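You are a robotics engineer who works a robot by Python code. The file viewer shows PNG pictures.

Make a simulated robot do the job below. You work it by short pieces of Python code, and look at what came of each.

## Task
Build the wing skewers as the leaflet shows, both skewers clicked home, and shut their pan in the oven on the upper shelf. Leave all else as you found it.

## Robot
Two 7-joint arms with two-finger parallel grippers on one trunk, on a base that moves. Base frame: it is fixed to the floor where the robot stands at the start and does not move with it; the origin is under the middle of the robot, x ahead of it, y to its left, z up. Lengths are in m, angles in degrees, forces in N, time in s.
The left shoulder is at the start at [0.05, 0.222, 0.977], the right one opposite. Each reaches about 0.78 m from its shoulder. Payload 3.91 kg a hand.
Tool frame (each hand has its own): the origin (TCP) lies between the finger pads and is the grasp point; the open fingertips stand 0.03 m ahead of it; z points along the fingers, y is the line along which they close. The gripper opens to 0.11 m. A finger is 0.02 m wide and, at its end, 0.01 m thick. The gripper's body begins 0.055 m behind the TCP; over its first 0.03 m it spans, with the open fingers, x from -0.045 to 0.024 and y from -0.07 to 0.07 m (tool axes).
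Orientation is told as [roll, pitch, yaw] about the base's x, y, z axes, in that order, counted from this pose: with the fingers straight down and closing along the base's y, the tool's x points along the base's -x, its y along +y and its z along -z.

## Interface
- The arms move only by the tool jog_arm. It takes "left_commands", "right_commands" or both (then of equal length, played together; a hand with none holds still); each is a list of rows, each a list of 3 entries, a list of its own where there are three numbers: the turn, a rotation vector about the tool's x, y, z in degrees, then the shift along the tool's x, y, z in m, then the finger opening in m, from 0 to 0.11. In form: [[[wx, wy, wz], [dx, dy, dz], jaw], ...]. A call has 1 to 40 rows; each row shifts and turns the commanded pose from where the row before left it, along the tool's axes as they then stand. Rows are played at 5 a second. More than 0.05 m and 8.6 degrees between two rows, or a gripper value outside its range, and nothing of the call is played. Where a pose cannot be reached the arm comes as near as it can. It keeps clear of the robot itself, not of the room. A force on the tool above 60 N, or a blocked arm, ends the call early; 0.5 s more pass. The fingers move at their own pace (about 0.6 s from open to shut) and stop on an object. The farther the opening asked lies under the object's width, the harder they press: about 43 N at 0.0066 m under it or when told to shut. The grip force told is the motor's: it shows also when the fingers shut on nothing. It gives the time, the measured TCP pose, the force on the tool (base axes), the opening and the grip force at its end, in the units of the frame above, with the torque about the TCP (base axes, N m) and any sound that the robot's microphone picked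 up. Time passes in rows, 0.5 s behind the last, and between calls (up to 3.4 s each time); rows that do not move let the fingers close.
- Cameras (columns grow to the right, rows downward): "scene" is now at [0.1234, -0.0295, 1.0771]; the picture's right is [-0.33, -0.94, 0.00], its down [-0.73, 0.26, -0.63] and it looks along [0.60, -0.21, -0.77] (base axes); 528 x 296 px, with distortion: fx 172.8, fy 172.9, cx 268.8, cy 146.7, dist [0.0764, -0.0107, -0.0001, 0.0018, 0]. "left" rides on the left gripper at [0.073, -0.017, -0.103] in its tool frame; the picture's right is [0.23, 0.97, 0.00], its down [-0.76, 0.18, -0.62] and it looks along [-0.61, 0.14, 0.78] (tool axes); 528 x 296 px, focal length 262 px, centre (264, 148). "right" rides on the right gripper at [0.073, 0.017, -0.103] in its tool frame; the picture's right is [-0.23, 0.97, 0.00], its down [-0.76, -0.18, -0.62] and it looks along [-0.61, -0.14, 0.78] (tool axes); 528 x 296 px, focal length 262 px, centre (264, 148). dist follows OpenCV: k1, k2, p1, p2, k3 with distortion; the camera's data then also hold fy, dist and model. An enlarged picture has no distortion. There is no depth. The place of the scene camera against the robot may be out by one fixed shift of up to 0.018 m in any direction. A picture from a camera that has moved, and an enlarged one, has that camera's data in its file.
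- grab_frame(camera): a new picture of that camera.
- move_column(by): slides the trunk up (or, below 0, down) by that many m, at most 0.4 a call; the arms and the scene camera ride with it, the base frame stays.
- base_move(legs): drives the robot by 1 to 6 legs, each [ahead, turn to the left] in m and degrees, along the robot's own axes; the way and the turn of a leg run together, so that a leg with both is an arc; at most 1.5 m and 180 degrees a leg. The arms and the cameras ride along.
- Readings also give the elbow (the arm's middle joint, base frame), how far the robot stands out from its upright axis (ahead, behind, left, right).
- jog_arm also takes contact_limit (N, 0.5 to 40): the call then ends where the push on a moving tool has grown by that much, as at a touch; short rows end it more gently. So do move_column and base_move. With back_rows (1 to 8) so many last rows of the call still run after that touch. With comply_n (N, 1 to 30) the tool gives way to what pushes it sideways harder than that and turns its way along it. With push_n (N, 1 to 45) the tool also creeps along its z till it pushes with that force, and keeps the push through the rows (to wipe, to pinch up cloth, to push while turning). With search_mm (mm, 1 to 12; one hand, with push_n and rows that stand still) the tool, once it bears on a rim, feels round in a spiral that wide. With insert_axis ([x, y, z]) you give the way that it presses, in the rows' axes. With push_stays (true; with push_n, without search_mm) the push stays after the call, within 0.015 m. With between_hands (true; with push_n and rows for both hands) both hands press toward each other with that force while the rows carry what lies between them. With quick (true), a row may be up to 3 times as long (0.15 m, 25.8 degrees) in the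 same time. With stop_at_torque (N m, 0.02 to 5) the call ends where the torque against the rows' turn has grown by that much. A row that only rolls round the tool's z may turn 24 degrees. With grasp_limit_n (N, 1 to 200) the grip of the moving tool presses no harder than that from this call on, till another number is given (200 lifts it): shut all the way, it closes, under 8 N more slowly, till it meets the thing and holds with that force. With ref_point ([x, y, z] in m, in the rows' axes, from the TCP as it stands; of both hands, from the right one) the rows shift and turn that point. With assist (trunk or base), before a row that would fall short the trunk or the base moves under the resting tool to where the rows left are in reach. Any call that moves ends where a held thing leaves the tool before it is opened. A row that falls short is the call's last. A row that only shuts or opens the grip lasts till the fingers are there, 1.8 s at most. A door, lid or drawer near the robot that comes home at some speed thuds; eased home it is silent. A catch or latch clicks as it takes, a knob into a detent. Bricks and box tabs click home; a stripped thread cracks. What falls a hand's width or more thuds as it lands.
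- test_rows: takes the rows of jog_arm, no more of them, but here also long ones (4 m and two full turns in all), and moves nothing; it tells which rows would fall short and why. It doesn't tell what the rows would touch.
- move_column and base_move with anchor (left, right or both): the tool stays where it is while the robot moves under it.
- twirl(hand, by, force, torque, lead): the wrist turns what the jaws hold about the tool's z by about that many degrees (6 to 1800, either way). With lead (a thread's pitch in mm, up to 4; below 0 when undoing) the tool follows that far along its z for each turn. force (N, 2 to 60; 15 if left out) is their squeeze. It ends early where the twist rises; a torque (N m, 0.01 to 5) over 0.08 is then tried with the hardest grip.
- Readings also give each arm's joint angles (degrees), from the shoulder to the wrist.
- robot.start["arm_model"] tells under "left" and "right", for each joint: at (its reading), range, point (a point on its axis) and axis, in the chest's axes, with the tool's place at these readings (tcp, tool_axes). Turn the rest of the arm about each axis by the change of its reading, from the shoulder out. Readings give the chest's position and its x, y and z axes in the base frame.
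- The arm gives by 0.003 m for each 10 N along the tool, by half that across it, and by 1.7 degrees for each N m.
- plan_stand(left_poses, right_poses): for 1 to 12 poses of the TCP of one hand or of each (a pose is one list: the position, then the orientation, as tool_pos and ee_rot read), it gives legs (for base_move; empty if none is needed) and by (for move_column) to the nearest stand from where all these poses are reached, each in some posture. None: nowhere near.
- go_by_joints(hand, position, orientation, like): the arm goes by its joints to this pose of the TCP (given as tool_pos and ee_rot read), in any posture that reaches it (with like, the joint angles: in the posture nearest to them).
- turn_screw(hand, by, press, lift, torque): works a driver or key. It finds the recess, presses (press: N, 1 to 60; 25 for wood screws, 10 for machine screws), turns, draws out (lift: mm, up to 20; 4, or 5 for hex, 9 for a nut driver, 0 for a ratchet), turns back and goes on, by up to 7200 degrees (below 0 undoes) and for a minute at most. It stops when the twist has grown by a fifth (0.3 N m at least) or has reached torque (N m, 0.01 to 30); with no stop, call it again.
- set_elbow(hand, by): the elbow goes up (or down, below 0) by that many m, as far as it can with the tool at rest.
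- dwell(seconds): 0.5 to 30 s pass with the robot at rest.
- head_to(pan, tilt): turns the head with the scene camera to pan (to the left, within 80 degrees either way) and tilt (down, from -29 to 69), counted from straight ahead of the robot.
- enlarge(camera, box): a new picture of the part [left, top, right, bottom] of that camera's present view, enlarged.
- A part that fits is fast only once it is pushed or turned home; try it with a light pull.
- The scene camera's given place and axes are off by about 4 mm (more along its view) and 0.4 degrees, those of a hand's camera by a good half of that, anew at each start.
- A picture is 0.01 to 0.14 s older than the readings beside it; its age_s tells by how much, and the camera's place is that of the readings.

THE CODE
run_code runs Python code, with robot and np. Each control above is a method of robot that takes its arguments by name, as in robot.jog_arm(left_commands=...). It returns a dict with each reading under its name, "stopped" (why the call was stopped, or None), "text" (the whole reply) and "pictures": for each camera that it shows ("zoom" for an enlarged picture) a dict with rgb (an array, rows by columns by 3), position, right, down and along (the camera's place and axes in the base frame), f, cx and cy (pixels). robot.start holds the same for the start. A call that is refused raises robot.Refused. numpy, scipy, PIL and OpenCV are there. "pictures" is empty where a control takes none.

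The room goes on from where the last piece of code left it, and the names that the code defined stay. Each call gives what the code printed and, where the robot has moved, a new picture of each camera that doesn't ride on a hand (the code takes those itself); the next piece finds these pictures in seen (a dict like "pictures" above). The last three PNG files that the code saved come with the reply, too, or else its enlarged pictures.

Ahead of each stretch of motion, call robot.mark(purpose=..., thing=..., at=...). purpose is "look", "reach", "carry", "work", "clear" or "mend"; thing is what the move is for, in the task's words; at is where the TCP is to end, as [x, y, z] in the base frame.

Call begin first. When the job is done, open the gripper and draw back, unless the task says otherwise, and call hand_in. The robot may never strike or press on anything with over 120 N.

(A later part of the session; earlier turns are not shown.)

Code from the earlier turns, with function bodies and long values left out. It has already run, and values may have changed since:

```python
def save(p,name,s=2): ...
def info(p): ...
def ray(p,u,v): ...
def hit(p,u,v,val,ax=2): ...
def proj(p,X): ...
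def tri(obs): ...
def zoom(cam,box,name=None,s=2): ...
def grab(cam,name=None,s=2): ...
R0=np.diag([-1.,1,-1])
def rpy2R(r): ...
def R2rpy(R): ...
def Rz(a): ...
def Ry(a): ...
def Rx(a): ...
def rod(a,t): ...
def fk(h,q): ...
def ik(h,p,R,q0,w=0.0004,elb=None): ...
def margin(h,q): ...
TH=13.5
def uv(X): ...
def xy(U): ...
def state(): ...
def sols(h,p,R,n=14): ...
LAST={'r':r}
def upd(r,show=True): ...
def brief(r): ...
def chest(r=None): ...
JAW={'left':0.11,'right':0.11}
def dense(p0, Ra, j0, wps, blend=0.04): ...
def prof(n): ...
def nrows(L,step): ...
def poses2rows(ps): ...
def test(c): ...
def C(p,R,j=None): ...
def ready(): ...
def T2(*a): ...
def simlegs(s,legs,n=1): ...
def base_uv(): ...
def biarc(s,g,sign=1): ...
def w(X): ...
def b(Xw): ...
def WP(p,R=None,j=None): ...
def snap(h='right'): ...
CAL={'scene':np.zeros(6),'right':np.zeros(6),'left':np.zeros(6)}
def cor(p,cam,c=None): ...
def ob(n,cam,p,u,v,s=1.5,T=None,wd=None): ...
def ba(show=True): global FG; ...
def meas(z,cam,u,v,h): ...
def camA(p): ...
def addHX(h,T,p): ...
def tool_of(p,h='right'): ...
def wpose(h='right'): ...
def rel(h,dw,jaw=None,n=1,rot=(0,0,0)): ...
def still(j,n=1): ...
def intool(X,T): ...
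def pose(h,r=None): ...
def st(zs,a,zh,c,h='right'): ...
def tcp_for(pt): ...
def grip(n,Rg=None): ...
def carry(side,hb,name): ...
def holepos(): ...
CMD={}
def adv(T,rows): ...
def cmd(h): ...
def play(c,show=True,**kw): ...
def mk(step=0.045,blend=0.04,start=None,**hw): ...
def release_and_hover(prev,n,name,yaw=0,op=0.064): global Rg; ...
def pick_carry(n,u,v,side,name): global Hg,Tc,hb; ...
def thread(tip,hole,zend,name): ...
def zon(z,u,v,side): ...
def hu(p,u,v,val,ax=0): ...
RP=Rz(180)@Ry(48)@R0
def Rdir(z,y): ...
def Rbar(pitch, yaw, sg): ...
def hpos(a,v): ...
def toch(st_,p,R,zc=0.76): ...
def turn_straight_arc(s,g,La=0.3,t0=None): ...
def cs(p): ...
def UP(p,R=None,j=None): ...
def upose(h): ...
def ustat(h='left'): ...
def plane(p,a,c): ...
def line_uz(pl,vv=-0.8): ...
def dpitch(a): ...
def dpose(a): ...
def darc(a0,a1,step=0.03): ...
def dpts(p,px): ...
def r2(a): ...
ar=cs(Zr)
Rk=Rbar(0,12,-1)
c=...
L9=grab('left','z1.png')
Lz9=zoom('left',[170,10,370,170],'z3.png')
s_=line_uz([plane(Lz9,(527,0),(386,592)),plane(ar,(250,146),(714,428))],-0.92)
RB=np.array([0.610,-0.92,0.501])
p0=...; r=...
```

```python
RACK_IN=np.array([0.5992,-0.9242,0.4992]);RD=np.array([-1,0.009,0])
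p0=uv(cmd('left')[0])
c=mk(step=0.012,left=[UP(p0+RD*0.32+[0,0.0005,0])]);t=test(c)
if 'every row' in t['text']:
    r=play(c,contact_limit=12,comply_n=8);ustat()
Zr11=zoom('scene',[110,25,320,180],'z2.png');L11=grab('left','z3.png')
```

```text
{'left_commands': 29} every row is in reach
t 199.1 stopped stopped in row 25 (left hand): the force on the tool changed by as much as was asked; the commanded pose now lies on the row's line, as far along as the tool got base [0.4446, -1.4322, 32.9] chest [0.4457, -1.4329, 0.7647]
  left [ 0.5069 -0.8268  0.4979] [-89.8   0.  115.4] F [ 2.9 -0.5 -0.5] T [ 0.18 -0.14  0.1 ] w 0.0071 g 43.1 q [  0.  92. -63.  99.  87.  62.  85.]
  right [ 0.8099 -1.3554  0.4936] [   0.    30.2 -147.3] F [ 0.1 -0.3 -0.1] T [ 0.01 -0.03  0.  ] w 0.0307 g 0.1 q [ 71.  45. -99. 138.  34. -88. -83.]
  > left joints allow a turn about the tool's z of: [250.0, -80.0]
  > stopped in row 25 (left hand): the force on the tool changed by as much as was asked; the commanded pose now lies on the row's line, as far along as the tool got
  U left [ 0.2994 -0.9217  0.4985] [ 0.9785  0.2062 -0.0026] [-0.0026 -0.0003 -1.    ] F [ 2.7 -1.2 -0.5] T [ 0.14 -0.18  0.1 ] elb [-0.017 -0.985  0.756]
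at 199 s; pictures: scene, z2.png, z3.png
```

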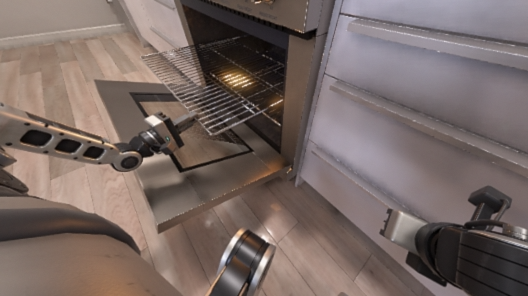

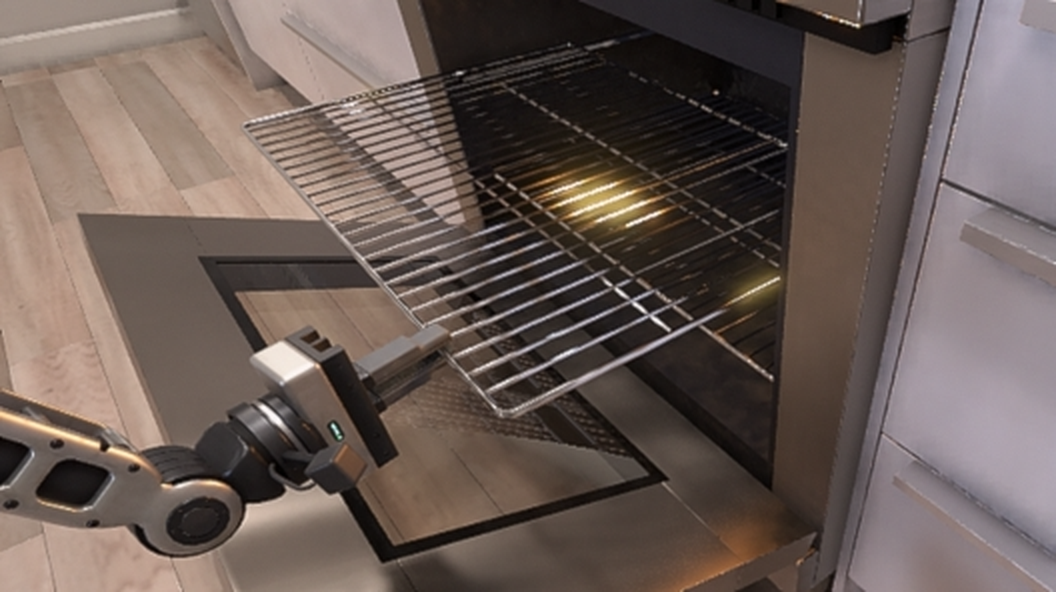

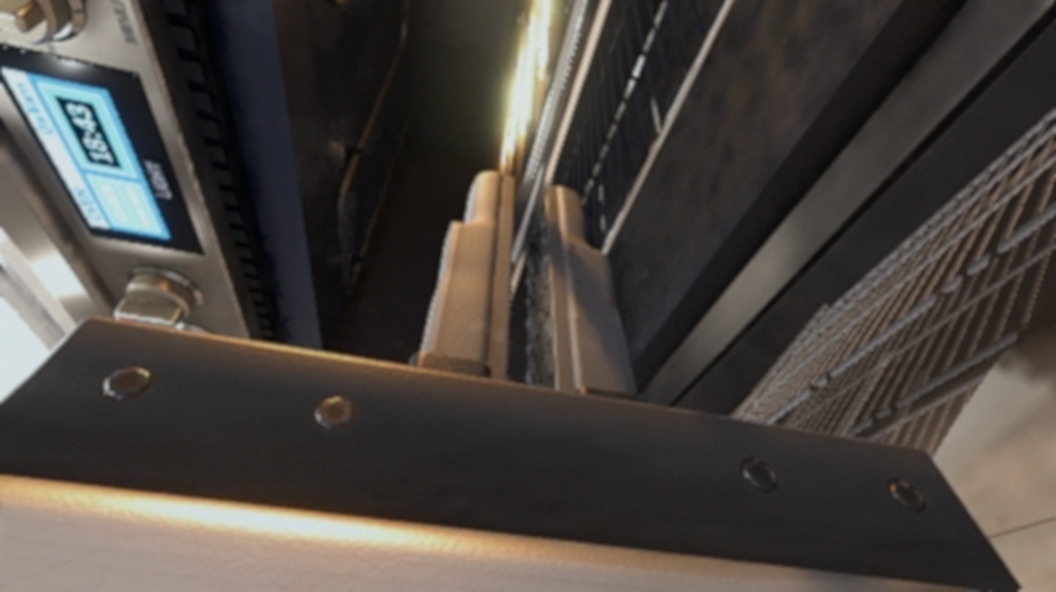

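```python
RACK_OUT=uv(pose('left')[0]);RACK_Q=list(LAST['r']['left_joint angles'])
a11=cs(Zr11);print(hu(a11,503,414,0.5,2),hu(a11,245,125,0.5,2),hu(a11,770,285,0.5,2))
robot.mark(purpose="clear",thing="upper shelf",at=xy([0.24,-0.96,0.6]).tolist())
play({'left_commands':still(0.026)},False)
p0=uv(cmd('left')[0])
c=mk(step=0.04,blend=0.02,left=[UP(p0-Rk[:,2]*0.05),UP([0.26,-0.96,0.60])],right=[C([0.40,-0.125,-0.15],Rz(180)@Ry(40)@R0,0.022)])
t=test(c);print(uv(C([0.40,-0.125,-0.15],RP)[0]))
if 'every row' in t['text']:
    r=play(c);ustat('left');ustat('right')
    if uv(r['right_elbow'])[0]<0.505 and r['stopped'] is None:
        robot.mark(purpose="reach",thing="pan",at=b([0.54,0.013,0.885]).tolist())
        r=upd(robot.move_column(by=0.4));CMD.clear();ustat('left');ustat('right')
```

```text
[ 0.3132 -1.032   0.5   ] [ 0.3231 -0.3356  0.5   ] [ 0.5821 -1.0387  0.5   ]
{'left_commands': 5, 'right_commands': 5} every row is in reach
[ 0.5177 -1.4845  0.6147]
t 201.2 stopped None base [0.4447, -1.4322, 32.8] chest [0.4457, -1.4329, 0.7646]
  left [ 0.4771 -0.8727  0.603 ] [-89.7   0.  115.5] F [-0.3 -0.4  0.6] T [-0.02 -0.01  0.03] w 0.0259 g 0.0 q [ -1. 116. -70. 123.  94.  73.  84.]
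  right [ 0.8503 -1.3211  0.6144] [  -0.1   40.1 -147.2] F [-0.8  0.1 -0.4] T [-0.01  0.02 -0.02] w 0.0226 g 0.0 q [ 85.  44. -86. 138.  48. -94. -89.]
  > left joints allow a turn about the tool's z of: [250.0, -80.0]
  > right joints allow a turn about the tool's z of: [280.0, -120.0]
  U left [ 0.2596 -0.9593  0.602 ] [ 0.9781  0.2083 -0.0056] [-0.0053 -0.0016 -1.    ] F [-0.4 -0.3  0.6] T [-0.02 -0.01  0.03] elb [-0.011 -1.005  0.879]
  U right [ 0.518  -1.4837  0.6147] [ 0.6069  0.2131 -0.7657] [ 0.3304 -0.9438 -0.0008] F [-0.8  0.3 -0.4] T [-0.01  0.02 -0.02] elb [ 0.495 -1.795  0.748]
t 206.6 stopped None base [0.4448, -1.4322, 32.8] chest [0.445, -1.4327, 1.1649]
  left [ 0.4768 -0.8719  1.0007] [-89.8   0.  115.4] F [-0.6  0.   0.2] T [0.02 0.02 0.02] w 0.0259 g 0.0 q [ -1. 116. -70. 122.  94.  73.  84.]
  right [ 0.8501 -1.3227  1.0131] [  -0.1   40.1 -147.2] F [ 1.3 -0.2 -0.2] T [-0.05  0.    0.01] w 0.0226 g 0.2 q [ 86.  44. -87. 138.  48. -94. -88.]
  U left [ 0.2598 -0.9594  1.0013] [ 0.9783  0.2071 -0.0036] [-0.0036 -0.0007 -1.    ] F [-0.6  0.1  0.2] T [0.02 0.01 0.02] elb [-0.008 -1.007  1.279]
  U right [ 0.5171 -1.4846  1.0134] [ 0.6073  0.2128 -0.7654] [ 0.3295 -0.9442 -0.0011] F [ 1.2 -0.5 -0.2] T [-0.05  0.01  0.01] elb [ 0.498 -1.797  1.15 ]
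at 207 s; pictures: scene
```

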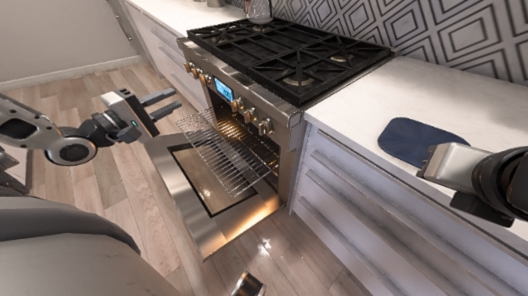

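```python
def jpath(h,q0,q1,n=10):
    cp,cR=chest()
    for s in np.linspace(0,1,n+1):
        P,R,pts=fk(h,np.array(q0)*(1-s)+np.array(q1)*s);P=cp+cR@P;R=cR@R
        K=uv([P+R@np.array(k) for k in [(0,0.03,0.03),(0,-0.03,0.03),(0.024,0.07,-0.055),(0.024,-0.07,-0.055),(-0.045,0.07,-0.055),(-0.045,-0.07,-0.055),(0.1,0,-0.1)]])
        print(round(s,1),uv(P).round(3),'umax',K[:,0].max().round(3),'zmin',K[:,2].min().round(3),'elb',uv(cp+cR@pts[3]).round(2))
R40=Rz(180)@Ry(40)@R0
qL,e=ik('left',np.array([0.40,0.15,-0.15]),R40,np.array([80,46,-86,136,46,-92,-90.]));print(qL,e)
jpath('left',LAST['r']['left_joint angles'],qL)
```

```text
[ 83.0518  49.9272 -83.9669 139.7612  47.5928 -92.6501 -92.8535] 3.7225991486804676e-05
0.0 [ 0.26  -0.96   1.001] umax 0.289 zmin 0.931 elb [-0.01 -1.01  1.28]
0.1 [ 0.289 -1.005  0.961] umax 0.323 zmin 0.896 elb [-0.02 -1.    1.25]
0.2 [ 0.318 -1.059  0.933] umax 0.352 zmin 0.875 elb [-0.03 -0.99  1.21]
0.3 [ 0.342 -1.115  0.917] umax 0.37 zmin 0.871 elb [-0.02 -0.99  1.18]
0.4 [ 0.36  -1.168  0.909] umax 0.391 zmin 0.872 elb [-0.01 -0.98  1.15]
0.5 [ 0.372 -1.21   0.907] umax 0.409 zmin 0.876 elb [ 0.01 -0.98  1.13]
0.6 [ 0.381 -1.238  0.91 ] umax 0.422 zmin 0.883 elb [ 0.05 -0.98  1.11]
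0.7 [ 0.391 -1.25   0.919] umax 0.432 zmin 0.882 elb [ 0.08 -0.98  1.1 ]
0.8 [ 0.403 -1.249  0.937] umax 0.44 zmin 0.896 elb [ 0.12 -0.98  1.11]
0.9 [ 0.416 -1.238  0.969] umax 0.448 zmin 0.932 elb [ 0.16 -0.99  1.12]
1.0 [ 0.427 -1.224  1.015] umax 0.455 zmin 0.992 elb [ 0.2  -1.    1.14]
at 207 s; pictures: none, as the robot has not moved
```

```python
pL=np.array([0.39,0.14,-0.225])
qL,e=ik('left',pL,R40,np.array([74,46,-90,136,40,-88,-88.]));print(qL,e)
jpath('left',LAST['r']['left_joint angles'],qL,5)
P_,R_,_=C(pL,R40)
r=upd(robot.go_by_joints(hand='left',position=P_.tolist(),orientation=R2rpy(R_).tolist(),like=qL.tolist()));CMD.clear();ustat('left')
Gt=uv(b([-0.012,0.022,0]));G=np.array([Gt[0],Gt[1],-90.9]);print(G)
legs=turn_straight_arc(base_uv(),G,La=0.35);print(legs)
pa=simlegs(base_uv(),legs,10);print(pa[:,1].min())
```

```text
[ 73.2044  47.4492 -93.2826 138.2739  30.7551 -89.5337 -87.6958] 6.849216066252027e-05
0.0 [ 0.26  -0.96   1.001] umax 0.289 zmin 0.931 elb [-0.01 -1.01  1.28]
0.2 [ 0.303 -1.07   0.916] umax 0.337 zmin 0.86 elb [-0.03 -0.99  1.21]
0.4 [ 0.329 -1.184  0.873] umax 0.359 zmin 0.844 elb [-0.01 -0.98  1.14]
0.6 [ 0.344 -1.252  0.855] umax 0.386 zmin 0.828 elb [ 0.04 -0.98  1.1 ]
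0.8 [ 0.376 -1.26   0.869] umax 0.416 zmin 0.828 elb [ 0.12 -0.99  1.08]
1.0 [ 0.421 -1.237  0.94 ] umax 0.449 zmin 0.917 elb [ 0.2  -1.01  1.1 ]
t 211.0 stopped None base [0.4447, -1.4322, 32.8] chest [0.4448, -1.4323, 1.1641]
  left [ 0.6966 -1.1036  0.9396] [   0.1   39.9 -147.5] F [-0.1 -0.3 -0.1] T [-0.07  0.02  0.01] w 0.0259 g 0.0 q [ 72.  48. -92. 138.  31. -90. -88.]
  right [ 0.8486 -1.3211  1.0137] [  -0.1   40.1 -147.2] F [-0.5  1.1  0.4] T [ 0.   -0.01 -0.01] w 0.0226 g 0.2 q [ 86.  44. -87. 138.  48. -94. -88.]
  U left [ 0.42   -1.2368  0.9398] [ 0.6069  0.2073 -0.7673] [ 0.3252 -0.9457  0.0018] F [-0.2 -0.3 -0.1] T [-0.06  0.04  0.01] elb [ 0.201 -1.009  1.1  ]
[ -0.4083  -2.0523 -90.9   ]
[[0, -163.1892152125784], [0.4344676356200554, 0], [0.35, 52.98921521257838]]
-2.0522878618270313
at 211 s; pictures: scene
```

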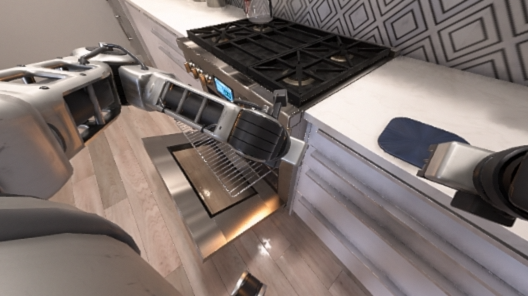

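```python
upd(robot.head_to(pan=0,tilt=40),False)
r=upd(robot.base_move(legs=legs));CMD.clear();print(base_uv(),w(chest()[0]),wpose('left'),wpose('right'))
L12=grab('left','z1.png');R12=grab('right','z2.png');Z12=zoom('scene',[189,90,349,190],'z3.png')
```

```text
t 224.2 stopped None base [0.0737, -2.0939, -78.1] chest [0.0734, -2.0916, 1.1643]
  left [ 0.2902 -2.4429  0.9412] [  0.1  39.9 101.8] F [-0.3  0.3  0.2] T [-0.02  0.03  0.02] w 0.0259 g 0.0 q [ 72.  48. -92. 138.  31. -90. -88.]
  right [ 0.0327 -2.5098  1.0142] [ -0.1  40.2 101.9] F [-0.4  1.2 -0.1] T [0.02 0.04 0.03] w 0.0226 g 0.1 q [ 86.  44. -87. 138.  48. -94. -88.]
[ -0.4171  -2.0533 -91.6   ] [-0.0133  0.0134  1.1643] (array([0.3797, 0.1414, 0.9404]), array([  0.1515,  39.8596, 178.2958])) (array([ 0.3834, -0.1233,  1.0149]), array([ -0.1679,  40.1718, 178.2792]))
at 224 s; pictures: scene, z1.png, z2.png, z3.png
```

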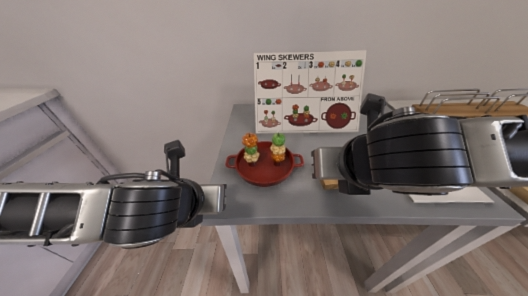

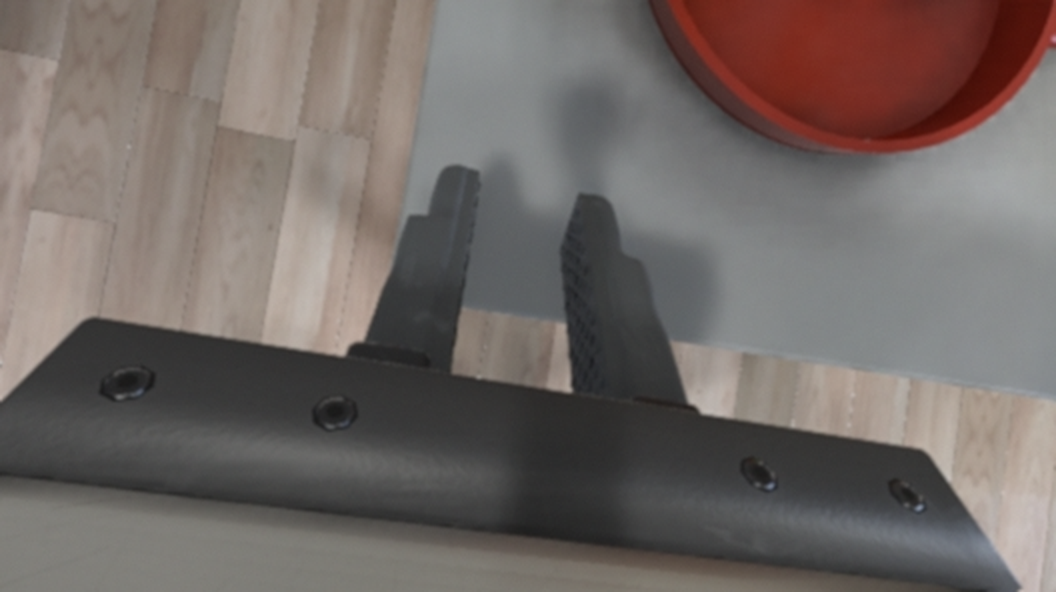

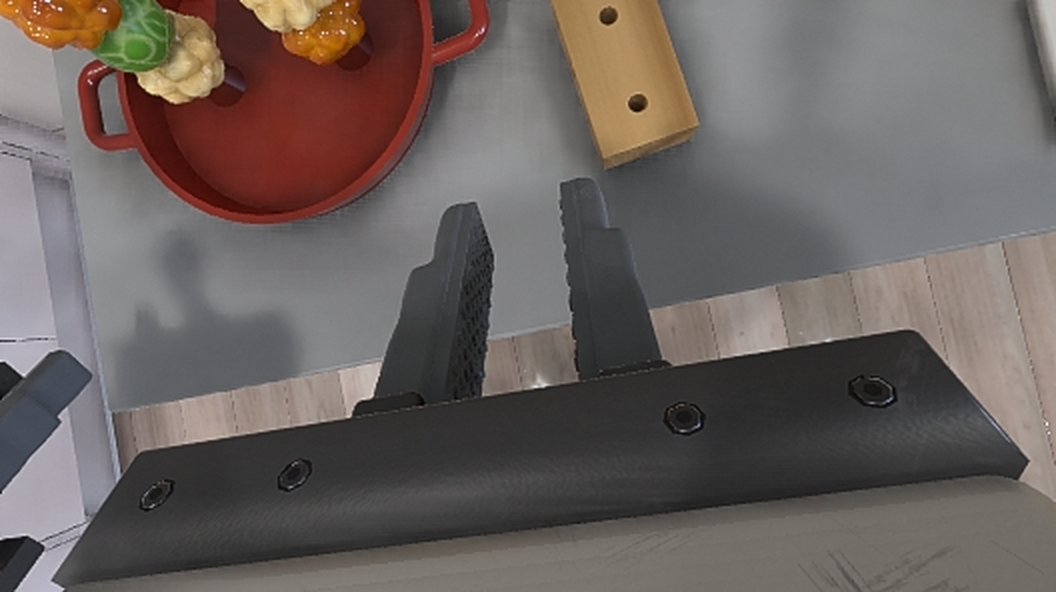

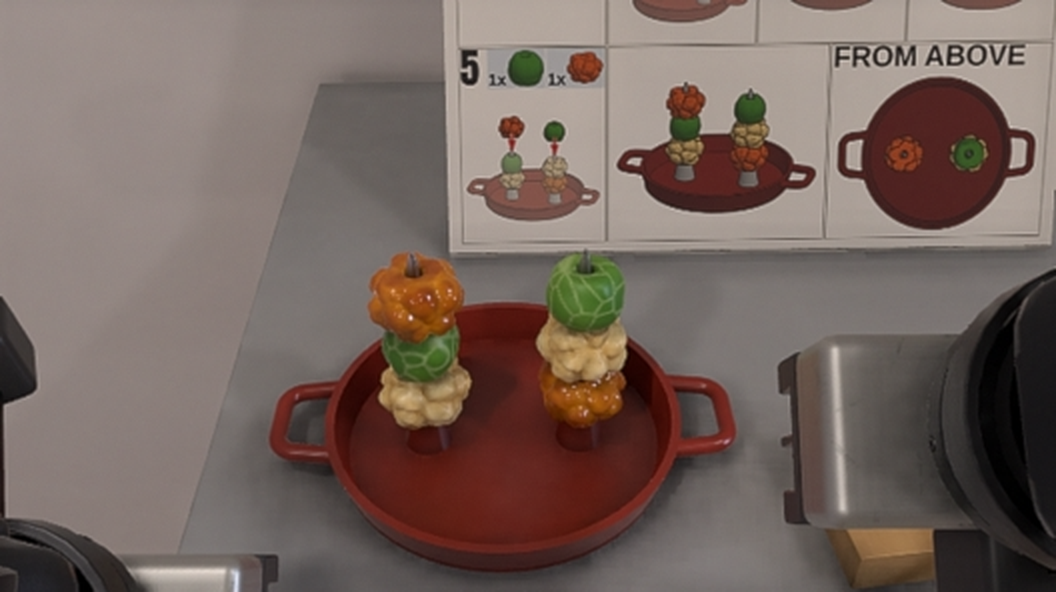

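```python
Tq=tool_of(R12)
for u,v in [(140,450),(918,330)]:
    o,d=ray(cor(R12,'right'),u/2,v/2);o=Tq[1].T@(o-Tq[0]);d=Tq[1].T@d;print('rail corner',o+d*(-0.055-o[2])/d[2])
print(w(hit(cs(Z12),411/2,254/2,0.981)),w(hit(cs(Z12),586/2,250/2,0.981)),meas(R12,'right',638,103,0.873))
PCEN=np.array([0.5512,0.0132,0.8705]);PYAW=-0.9
RG=Rz(PYAW)@Rz(180)@Ry(42)@R0
def hgrasp(h,rad=0.1235):
    s=1 if h=='left' else -1
    return PCEN+Rz(PYAW)@[0,s*rad,0]-RG[:,2]*0.0165
robot.mark(purpose="reach",thing="pan",at=b(hgrasp('right')).tolist())
off=np.array([-0.012,0,0.035])
c=mk(step=0.035,left=[WP(hgrasp('left')+off,RG,0.019)],right=[WP(hgrasp('right')+off,RG,0.019)])
if 'every row' in test(c)['text']:
    r=play(c);print(wpose('left'),wpose('right'),hgrasp('left')+off,hgrasp('right')+off)
    L13=zoom('left',[180,30,380,170],'z1.png');R13=zoom('right',[150,30,350,170],'z2.png');Z13=zoom('scene',[199,115,339,195],'z3.png')
```

```text
rail corner [ 0.0202 -0.059  -0.055 ]
rail corner [ 0.0201  0.0587 -0.055 ]
[0.5509 0.0553 0.981 ] [ 0.5516 -0.0293  0.981 ] [ 0.472  -0.1783  0.873 ]
{'left_commands': 7, 'right_commands': 7} every row is in reach
t 226.2 stopped None base [0.0738, -2.0944, -78.0] chest [0.0727, -2.0934, 1.1632]
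  left [ 0.3209 -2.5929  0.9172] [ -0.4  41.9 102.3] F [-0.1  0.4 -0.5] T [ 0.01 -0.01 -0.02] w 0.0195 g 0.0 q [  74.   39.  -90.  105.   34.  -70. -103.]
  right [ 0.0799 -2.6459  0.9167] [ -0.2  41.8 102.5] F [-0.7  0.2  0. ] T [0.04 0.04 0.02] w 0.0197 g 0.1 q [  77.   33.  -93.  102.   35.  -70. -100.]
  > left joints allow a turn about the tool's z of: [110.0, -300.0]
  > right joints allow a turn about the tool's z of: [290.0, -110.0]
(array([0.5311, 0.1372, 0.9176]), array([ -0.3543,  41.8907, 178.7856])) (array([ 0.527 , -0.1089,  0.9174]), array([ -0.1959,  41.8138, 178.977 ])) [0.5301 0.1369 0.9178] [ 0.5262 -0.1101  0.9178]
at 226 s; pictures: scene, z1.png, z2.png, z3.png
```

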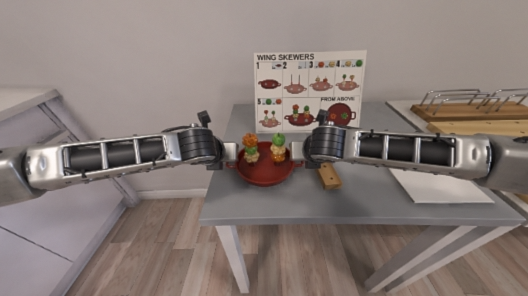

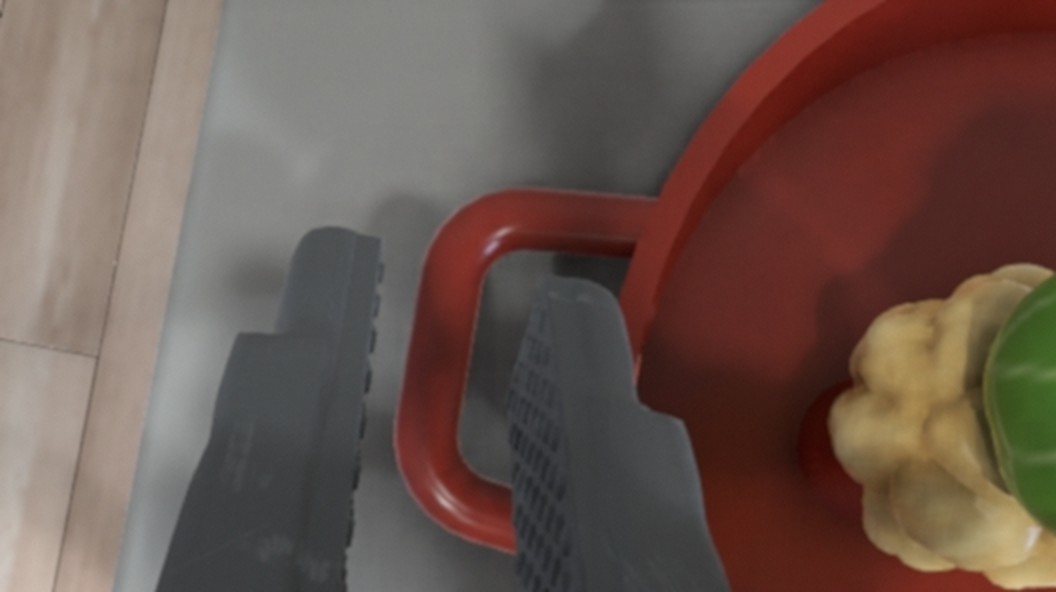

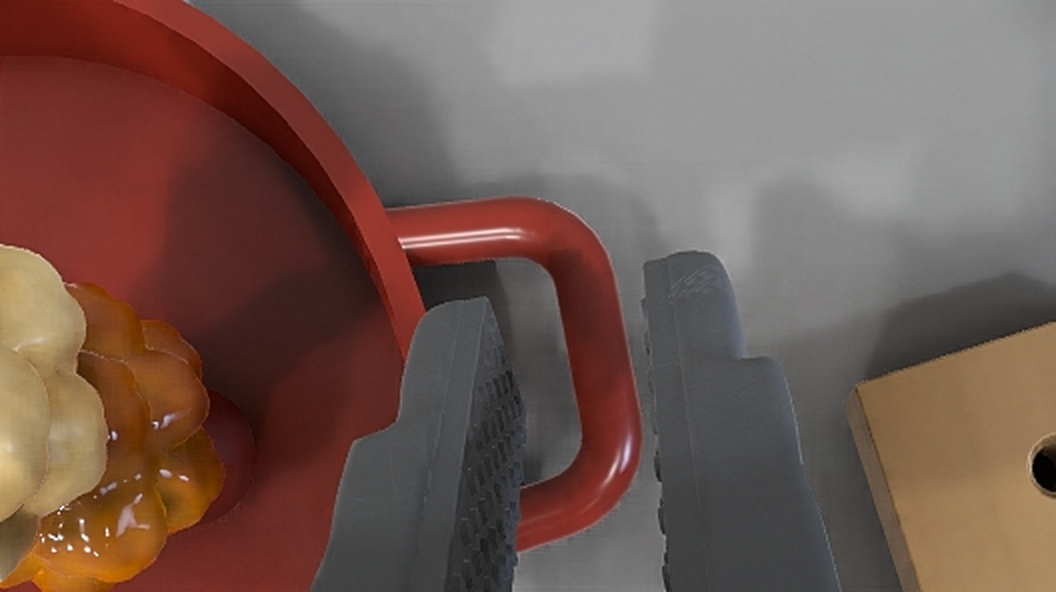

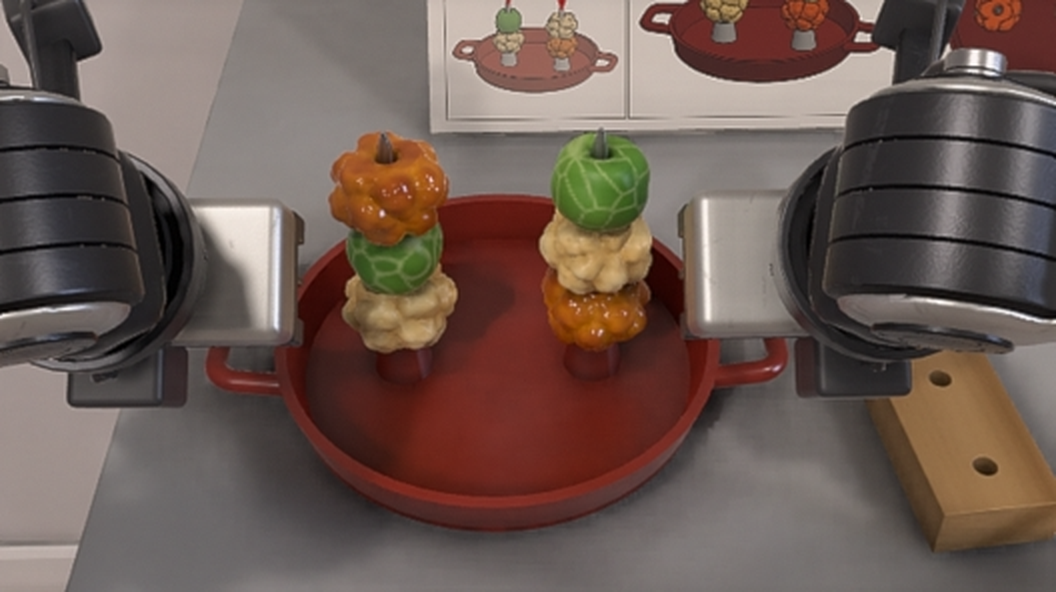

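```python
for h,Z,pts in [('left',L13,[(380,237),(550,279)]),('right',R13,[(486,297),(643,263)])]:
    T=tool_of(Z,h);X=[T[0]+T[1]@np.array([0.0095,s*0.0107,0.0303]) for s in (-1,1)]
    pr=proj(cor(Z,h),X)*2;d=(np.array(pts)-pr).mean(0);print(h,pr,d)
    if h=='left':
        dep=(X[0]-Z['position'])@Z['along'];CAL['left'][:2]-=d/2/Z['f']*dep;print(CAL['left'])
for n,u,v in [('bar1',452,275),('bar2',428,425),('far',520,220),('near',500,516),('far2',640,227)]: print('L',n,meas(L13,'left',u,v,0.8705))
for n,u,v in [('bar1',585,290),('bar2',611,425),('far',500,228),('near',530,517),('far2',400,238)]: print('R',n,meas(R13,'right',u,v,0.8705))
print(w(tool_of(L13,'left')[0]),w(tool_of(R13,'right')[0]))
z12=cs(Z12)
for zz in (0.868,0.871,0.874): print(zz,[w(hit(z12,u/2,v/2,zz)) for u,v in [(305,391),(300,453),(700,383),(705,445)]])
```

```text
left [[396.8508 240.9972]
 [555.4706 274.9328]] [-11.1607   0.035 ]
[ 0.0014 -0.     -0.     -0.     -0.     -0.    ]
right [[488.5166 295.8949]
 [641.2345 263.5238]] [-0.3755  0.2906]
L bar1 [0.5636 0.1353 0.8705]
L bar2 [0.5392 0.1354 0.8705]
L far [0.5746 0.1258 0.8705]
L near [0.5268 0.1218 0.8705]
L far2 [0.5774 0.1059 0.8705]
R bar1 [ 0.5606 -0.1074  0.8705]
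R bar2 [ 0.5378 -0.1075  0.8705]
R far [ 0.5741 -0.0953  0.8705]
R near [ 0.5257 -0.0915  0.8705]
R far2 [ 0.5765 -0.0781  0.8705]
[0.5304 0.1374 0.918 ] [ 0.5269 -0.108   0.918 ]
0.868 [array([0.5778, 0.1256, 0.868 ]), array([0.529 , 0.1216, 0.868 ]), array([ 0.5776, -0.1007,  0.868 ]), array([ 0.5284, -0.0956,  0.868 ])]
0.871 [array([0.5745, 0.1248, 0.871 ]), array([0.5262, 0.1208, 0.871 ]), array([ 0.5744, -0.0998,  0.871 ]), array([ 0.5255, -0.0948,  0.871 ])]
0.874 [array([0.5713, 0.1239, 0.874 ]), array([0.5233, 0.1199, 0.874 ]), array([ 0.5711, -0.099 ,  0.874 ]), array([ 0.5226, -0.094 ,  0.874 ])]
at 226 s; pictures: none, as the robot has not moved
```

```python
r=play({'left_commands':rel('left',[0.0097,-0.0012,-0.0348],n=5,rot=(0,0,1.0)),'right_commands':rel('right',[0.0122,-0.0003,-0.0346],n=5,rot=(0,0,0.8))},contact_limit=5)
print(wpose('left'),wpose('right'))
L14=zoom('left',[180,50,380,190],'z1.png');R14=zoom('right',[150,50,350,190],'z2.png');Z14=zoom('scene',[199,115,339,195],'z3.png')
```

```text
t 228.0 stopped None base [0.0738, -2.0944, -78.0] chest [0.0728, -2.0934, 1.1633]
  left [ 0.3221 -2.6038  0.8832] [ -0.2  41.8 103.4] F [0.1 0.2 0.5] T [-0.01 -0.01  0.  ] w 0.0195 g 0.0 q [  71.   37.  -91.  100.   30.  -67. -101.]
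  right [ 0.0824 -2.658   0.8828] [ -0.3  41.9 103.5] F [ 1.3 -2.5  0.3] T [-0.03  0.02 -0.02] w 0.0197 g 0.2 q [  73.   32.  -95.   97.   32.  -65. -101.]
  > left joints allow a turn about the tool's z of: [110.0, -290.0]
  > right joints allow a turn about the tool's z of: [280.0, -110.0]
(array([0.5417, 0.1353, 0.8836]), array([ -0.2539,  41.8225, 179.9514])) (array([ 0.5393, -0.11  ,  0.8831]), array([ -0.3104,  41.9264, 179.9784]))
at 228 s; pictures: scene, z1.png, z2.png, z3.png
```

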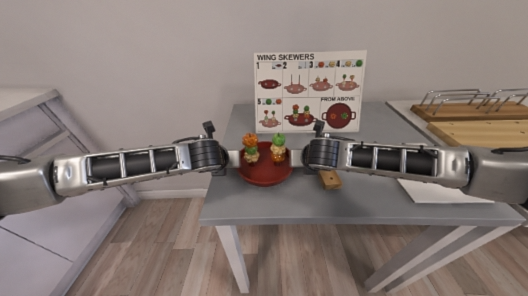

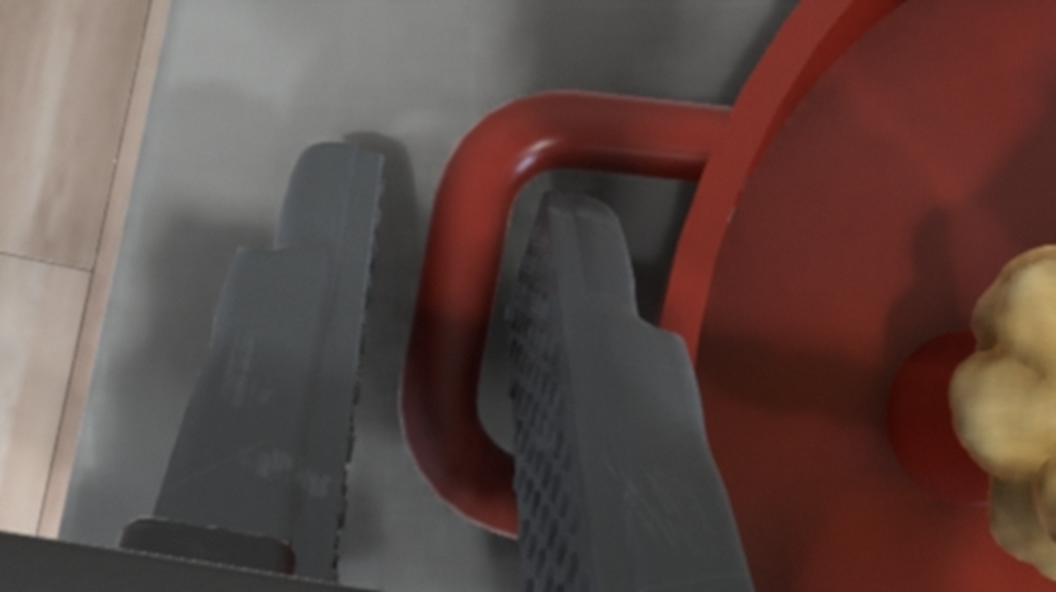

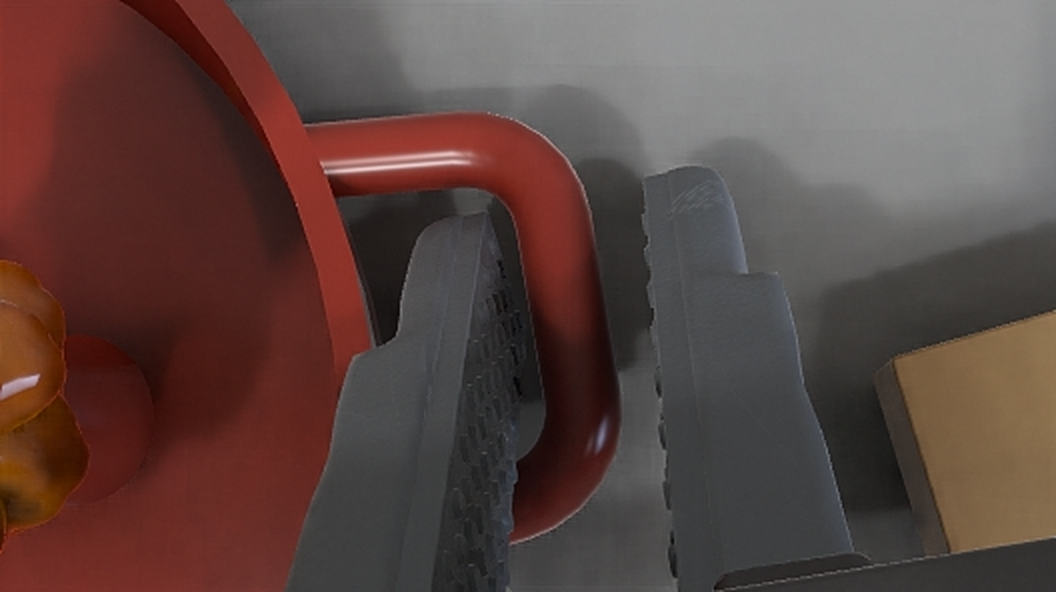

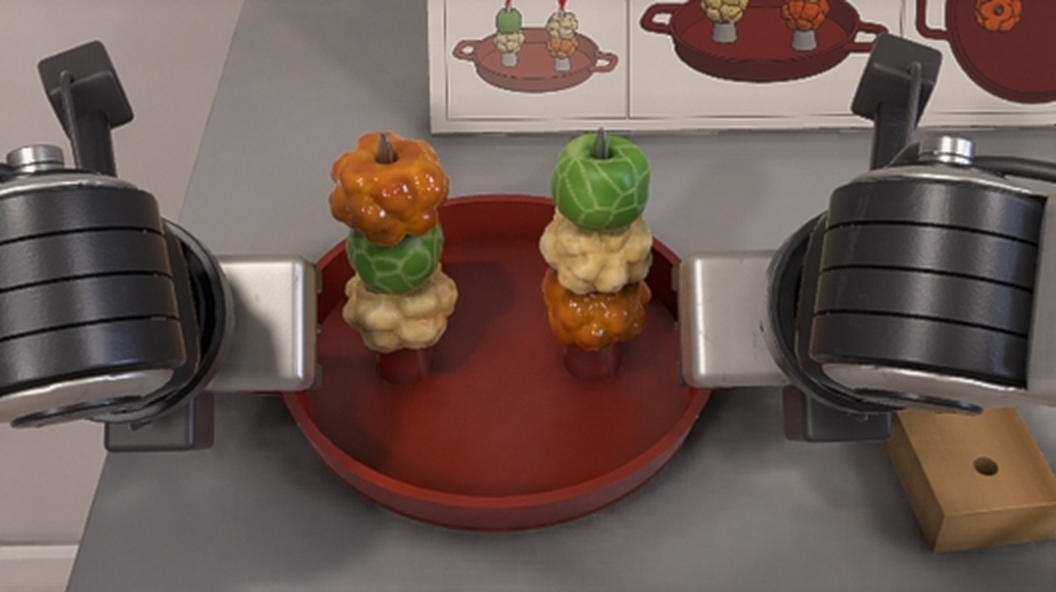

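```python
r=play({'left_commands':rel('left',[0,0,0],0.0),'right_commands':rel('right',[0,0.001,0],0.0)},grasp_limit_n=200)
def pan_now():
    a,c=cmd('left'),cmd('right');pa=a[0]+a[1][:,2]*0.0165;pc=c[0]+c[1][:,2]*0.0165;d=pa-pc
    return (pa+pc)/2,np.degrees(np.arctan2(-d[0],d[1]))
def two(wps,step=0.02,blend=0.03):
    p0,y0=pan_now();f,L=dense(p0,Rz(y0),0,[(p,Rz(y0 if y is None else y),0) for p,y in wps],blend);n=nrows(L,step);out={}
    for h in ('left','right'):
        p,R=cmd(h);ps=[]
        for s in prof(n):
            P,Q,_=f(s*L);D=Q@Rz(y0).T;ps.append((P+D@(p-p0),D@R,JAW[h]))
        out[h+'_commands']=poses2rows(ps)
    return out
if min(r['left_grasp_force'],r['right_grasp_force'])<35: r=upd(robot.dwell(seconds=0.5))
if all(0.006<r[h+'_width']<0.014 and r[h+'_grasp_force']>35 for h in ('left','right')):
    robot.mark(purpose="carry",thing="pan",at=xy([0.51,-0.98,0.537]).tolist())
    PAN0=pan_now();print(w(PAN0[0]),PAN0[1])
    c=two([(PAN0[0]+[0,0,0.06],None)],0.012)
    for k in c: c[k]+=still(0.0,2)
    r=play(c);print(wpose('left'),wpose('right'))
L15=zoom('left',[180,50,380,190],'z1.png');R15=zoom('right',[150,50,350,190],'z2.png');Z15=zoom('scene',[199,100,339,180],'z3.png')
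```

```text
t 228.7 stopped None base [0.0738, -2.0944, -78.0] chest [0.0727, -2.0935, 1.1632]
  left [ 0.3197 -2.6023  0.8816] [  0.1  41.7 103.7] F [-2.9 -1.3  0.7] T [0.05 0.13 0.1 ] w 0.0118 g 43.1 q [  70.   36.  -91.  100.   31.  -67. -101.]
  right [ 0.0845 -2.6571  0.882 ] [ -0.5  41.9 103. ] F [ 4.1 -0.1  2.9] T [ 0.11 -0.11 -0.19] w 0.0116 g 43.1 q [  73.   32.  -95.   97.   32.  -65. -100.]
  > left joints allow a turn about the tool's z of: [110.0, -290.0]
  > right joints allow a turn about the tool's z of: [280.0, -110.0]
[0.5508 0.0132 0.8707] -76.8709269815919
t 230.6 stopped None base [0.0738, -2.0944, -78.0] chest [0.0738, -2.0932, 1.1648]
  left [ 0.321  -2.6036  0.9377] [  0.1  41.4 103.8] F [-5.5 -0.9 -8.3] T [ 0.14 -0.02  0.18] w 0.0118 g 43.4 q [  76.   38.  -88.  104.   38.  -73. -104.]
  right [ 0.0841 -2.6572  0.9369] [ -0.1  41.5 103.2] F [ 5.7  1.2 -7.6] T [ 0.02  0.01 -0.14] w 0.0115 g 42.8 q [  79.   33.  -92.  101.   39.  -70. -104.]
  > left_mean force: [-4.93, -1.14, -7.38]
  > right_mean force: [5.15, 1.26, -6.86]
  > left joints allow a turn about the tool's z of: [100.0, -320.0]
  > right joints allow a turn about the tool's z of: [320.0, -100.0]
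(array([0.5422, 0.1347, 0.9376]), array([   0.1475,   41.3578, -179.6838])) (array([ 0.5393, -0.1076,  0.9368]), array([ -0.0931,  41.4102, 179.8114]))
at 231 s; pictures: scene, z1.png, z2.png, z3.png
```

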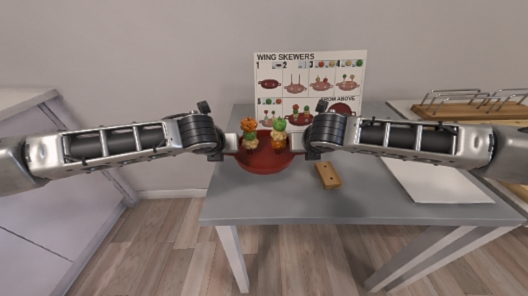

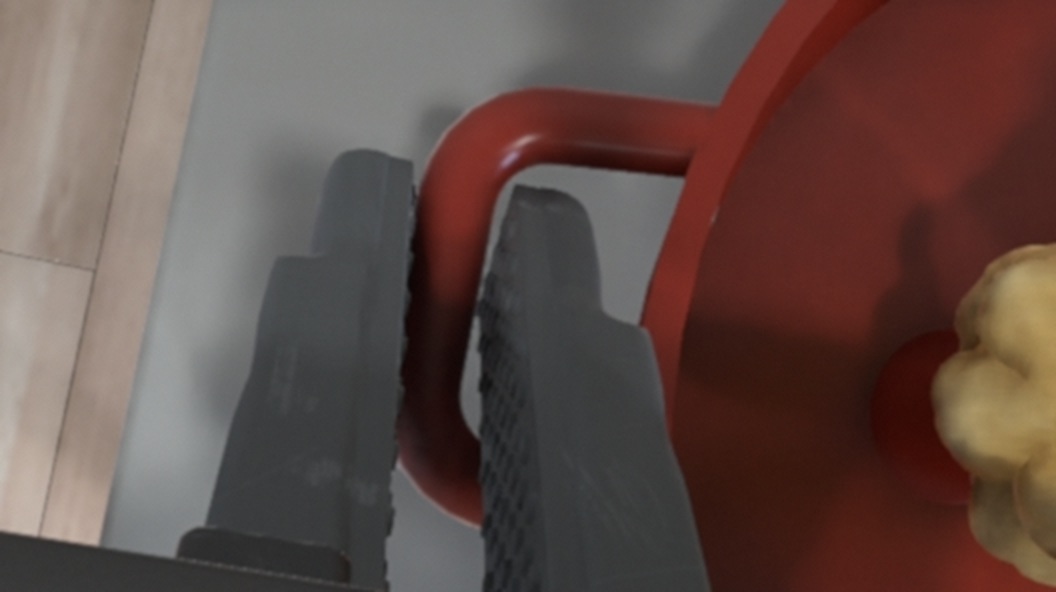

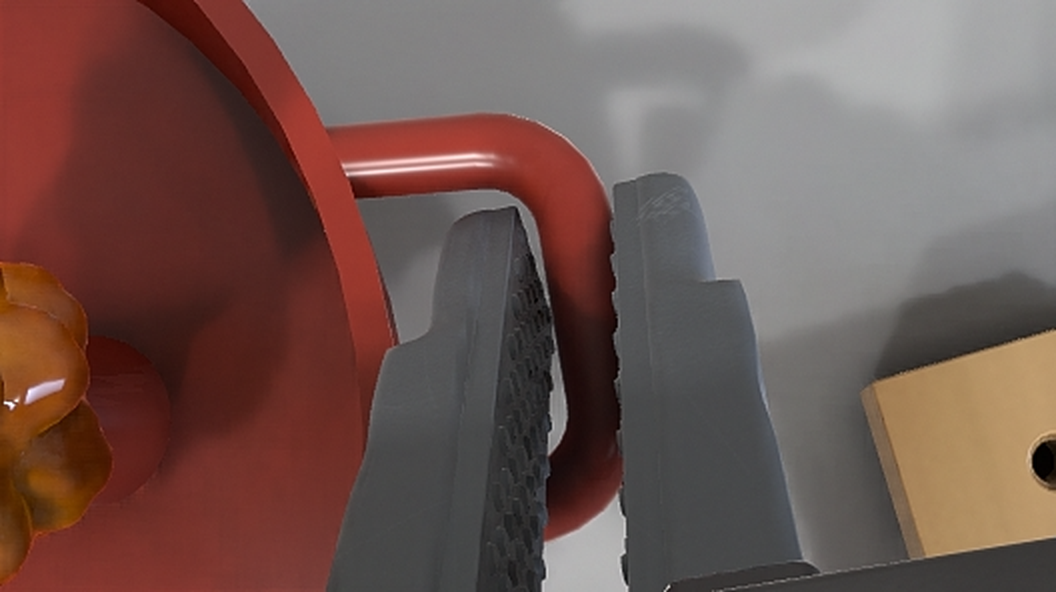

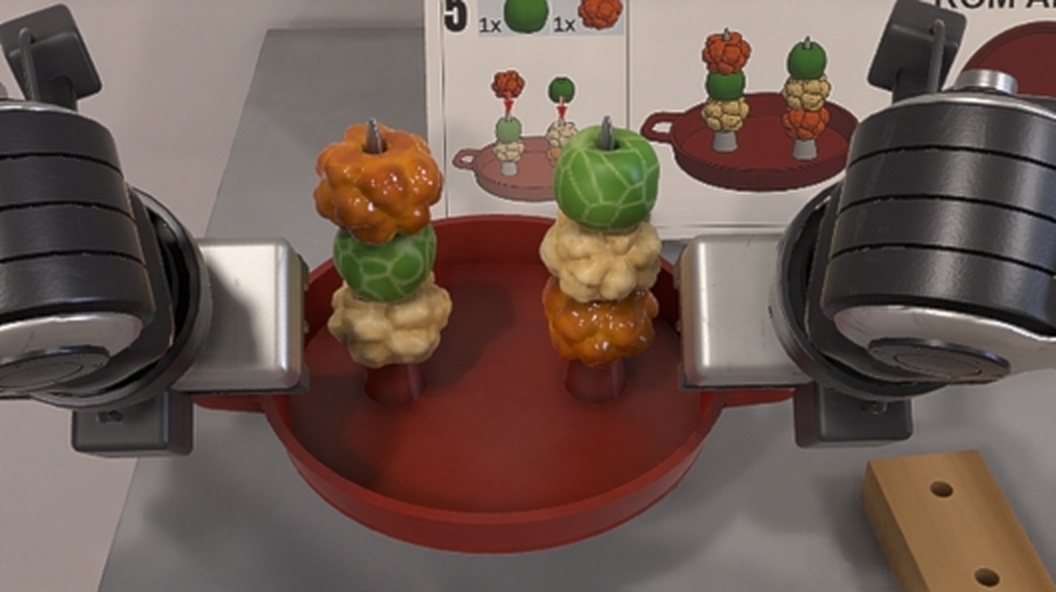

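```python
G=np.array([0.0,-1.457,57.0]);s=base_uv()
d=np.degrees(np.arctan2(G[1]-s[1],G[0]-s[0]));print(d)
r=upd(robot.base_move(legs=[[0,float(2*d-G[2]-s[2])]]));CMD.clear()
s=base_uv();legs=biarc(s,G);print(s,legs)
if r['stopped'] is None:
    r=upd(robot.base_move(legs=legs));print(base_uv());ustat('left');ustat('right');print(uv(pan_now()[0]),pan_now()[1]-TH)
L16=zoom('left',[180,50,380,190],'z1.png');R16=grab('right','z2.png');S16=grab('scene','z3.png')
```

```text
55.044390801328866
t 236.9 stopped None base [0.0711, -2.0894, 68.3] chest [0.0729, -2.0916, 1.1634]
  left [ 0.1483 -1.5297  0.938 ] [   0.2   41.4 -109.6] F [ 4.7 -2.1 -7.2] T [-0.04  0.05  0.08] w 0.0117 g 43.1 q [  76.   38.  -88.  104.   38.  -73. -104.]
  right [ 0.3749 -1.6156  0.9355] [   0.1   41.2 -110.3] F [-3.9  2.8 -6.3] T [-0.1  -0.01 -0.24] w 0.0114 g 42.8 q [  79.   33.  -92.  100.   39.  -71. -104.]
[-0.4186 -2.0483 54.8   ] [[0.362279474302362, -1.2979113261123896], [0.362279474302362, 3.4979113260206134]]
t 241.5 stopped None base [0.3444, -1.4164, 70.4] chest [0.3464, -1.4164, 1.1635]
  left [ 0.4017 -0.8534  0.9364] [   0.3   41.2 -107.6] F [ 3.5 -2.6 -7. ] T [-0.07  0.02  0.09] w 0.0116 g 42.8 q [  76.   38.  -88.  104.   38.  -73. -104.]
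  right [ 0.6321 -0.9303  0.9358] [   0.1   41.2 -108.3] F [-3.9  1.8 -7.5] T [-0.1   0.04 -0.24] w 0.0114 g 42.8 q [  79.   33.  -92.  100.   39.  -70. -104.]
[ 0.0042 -1.4577 56.9   ]
  U left [ 0.191  -0.9234  0.937 ] [ 0.3452  0.5616 -0.7519] [ 0.8542 -0.5199  0.0039] F [ 2.8 -3.3 -7. ] T [-0.06  0.04  0.09] elb [-0.162 -1.004  1.102]
  U right [ 0.397  -1.0522  0.9357] [ 0.3471  0.5593 -0.7528] [ 0.8497 -0.5272  0.0001] F [-3.4  2.7 -7.5] T [-0.09  0.06 -0.24] elb [ 0.482 -1.405  1.109]
[ 0.2997 -0.9786  0.9239] 57.97177256003005
at 241 s; pictures: scene, z1.png, z2.png, z3.png
```

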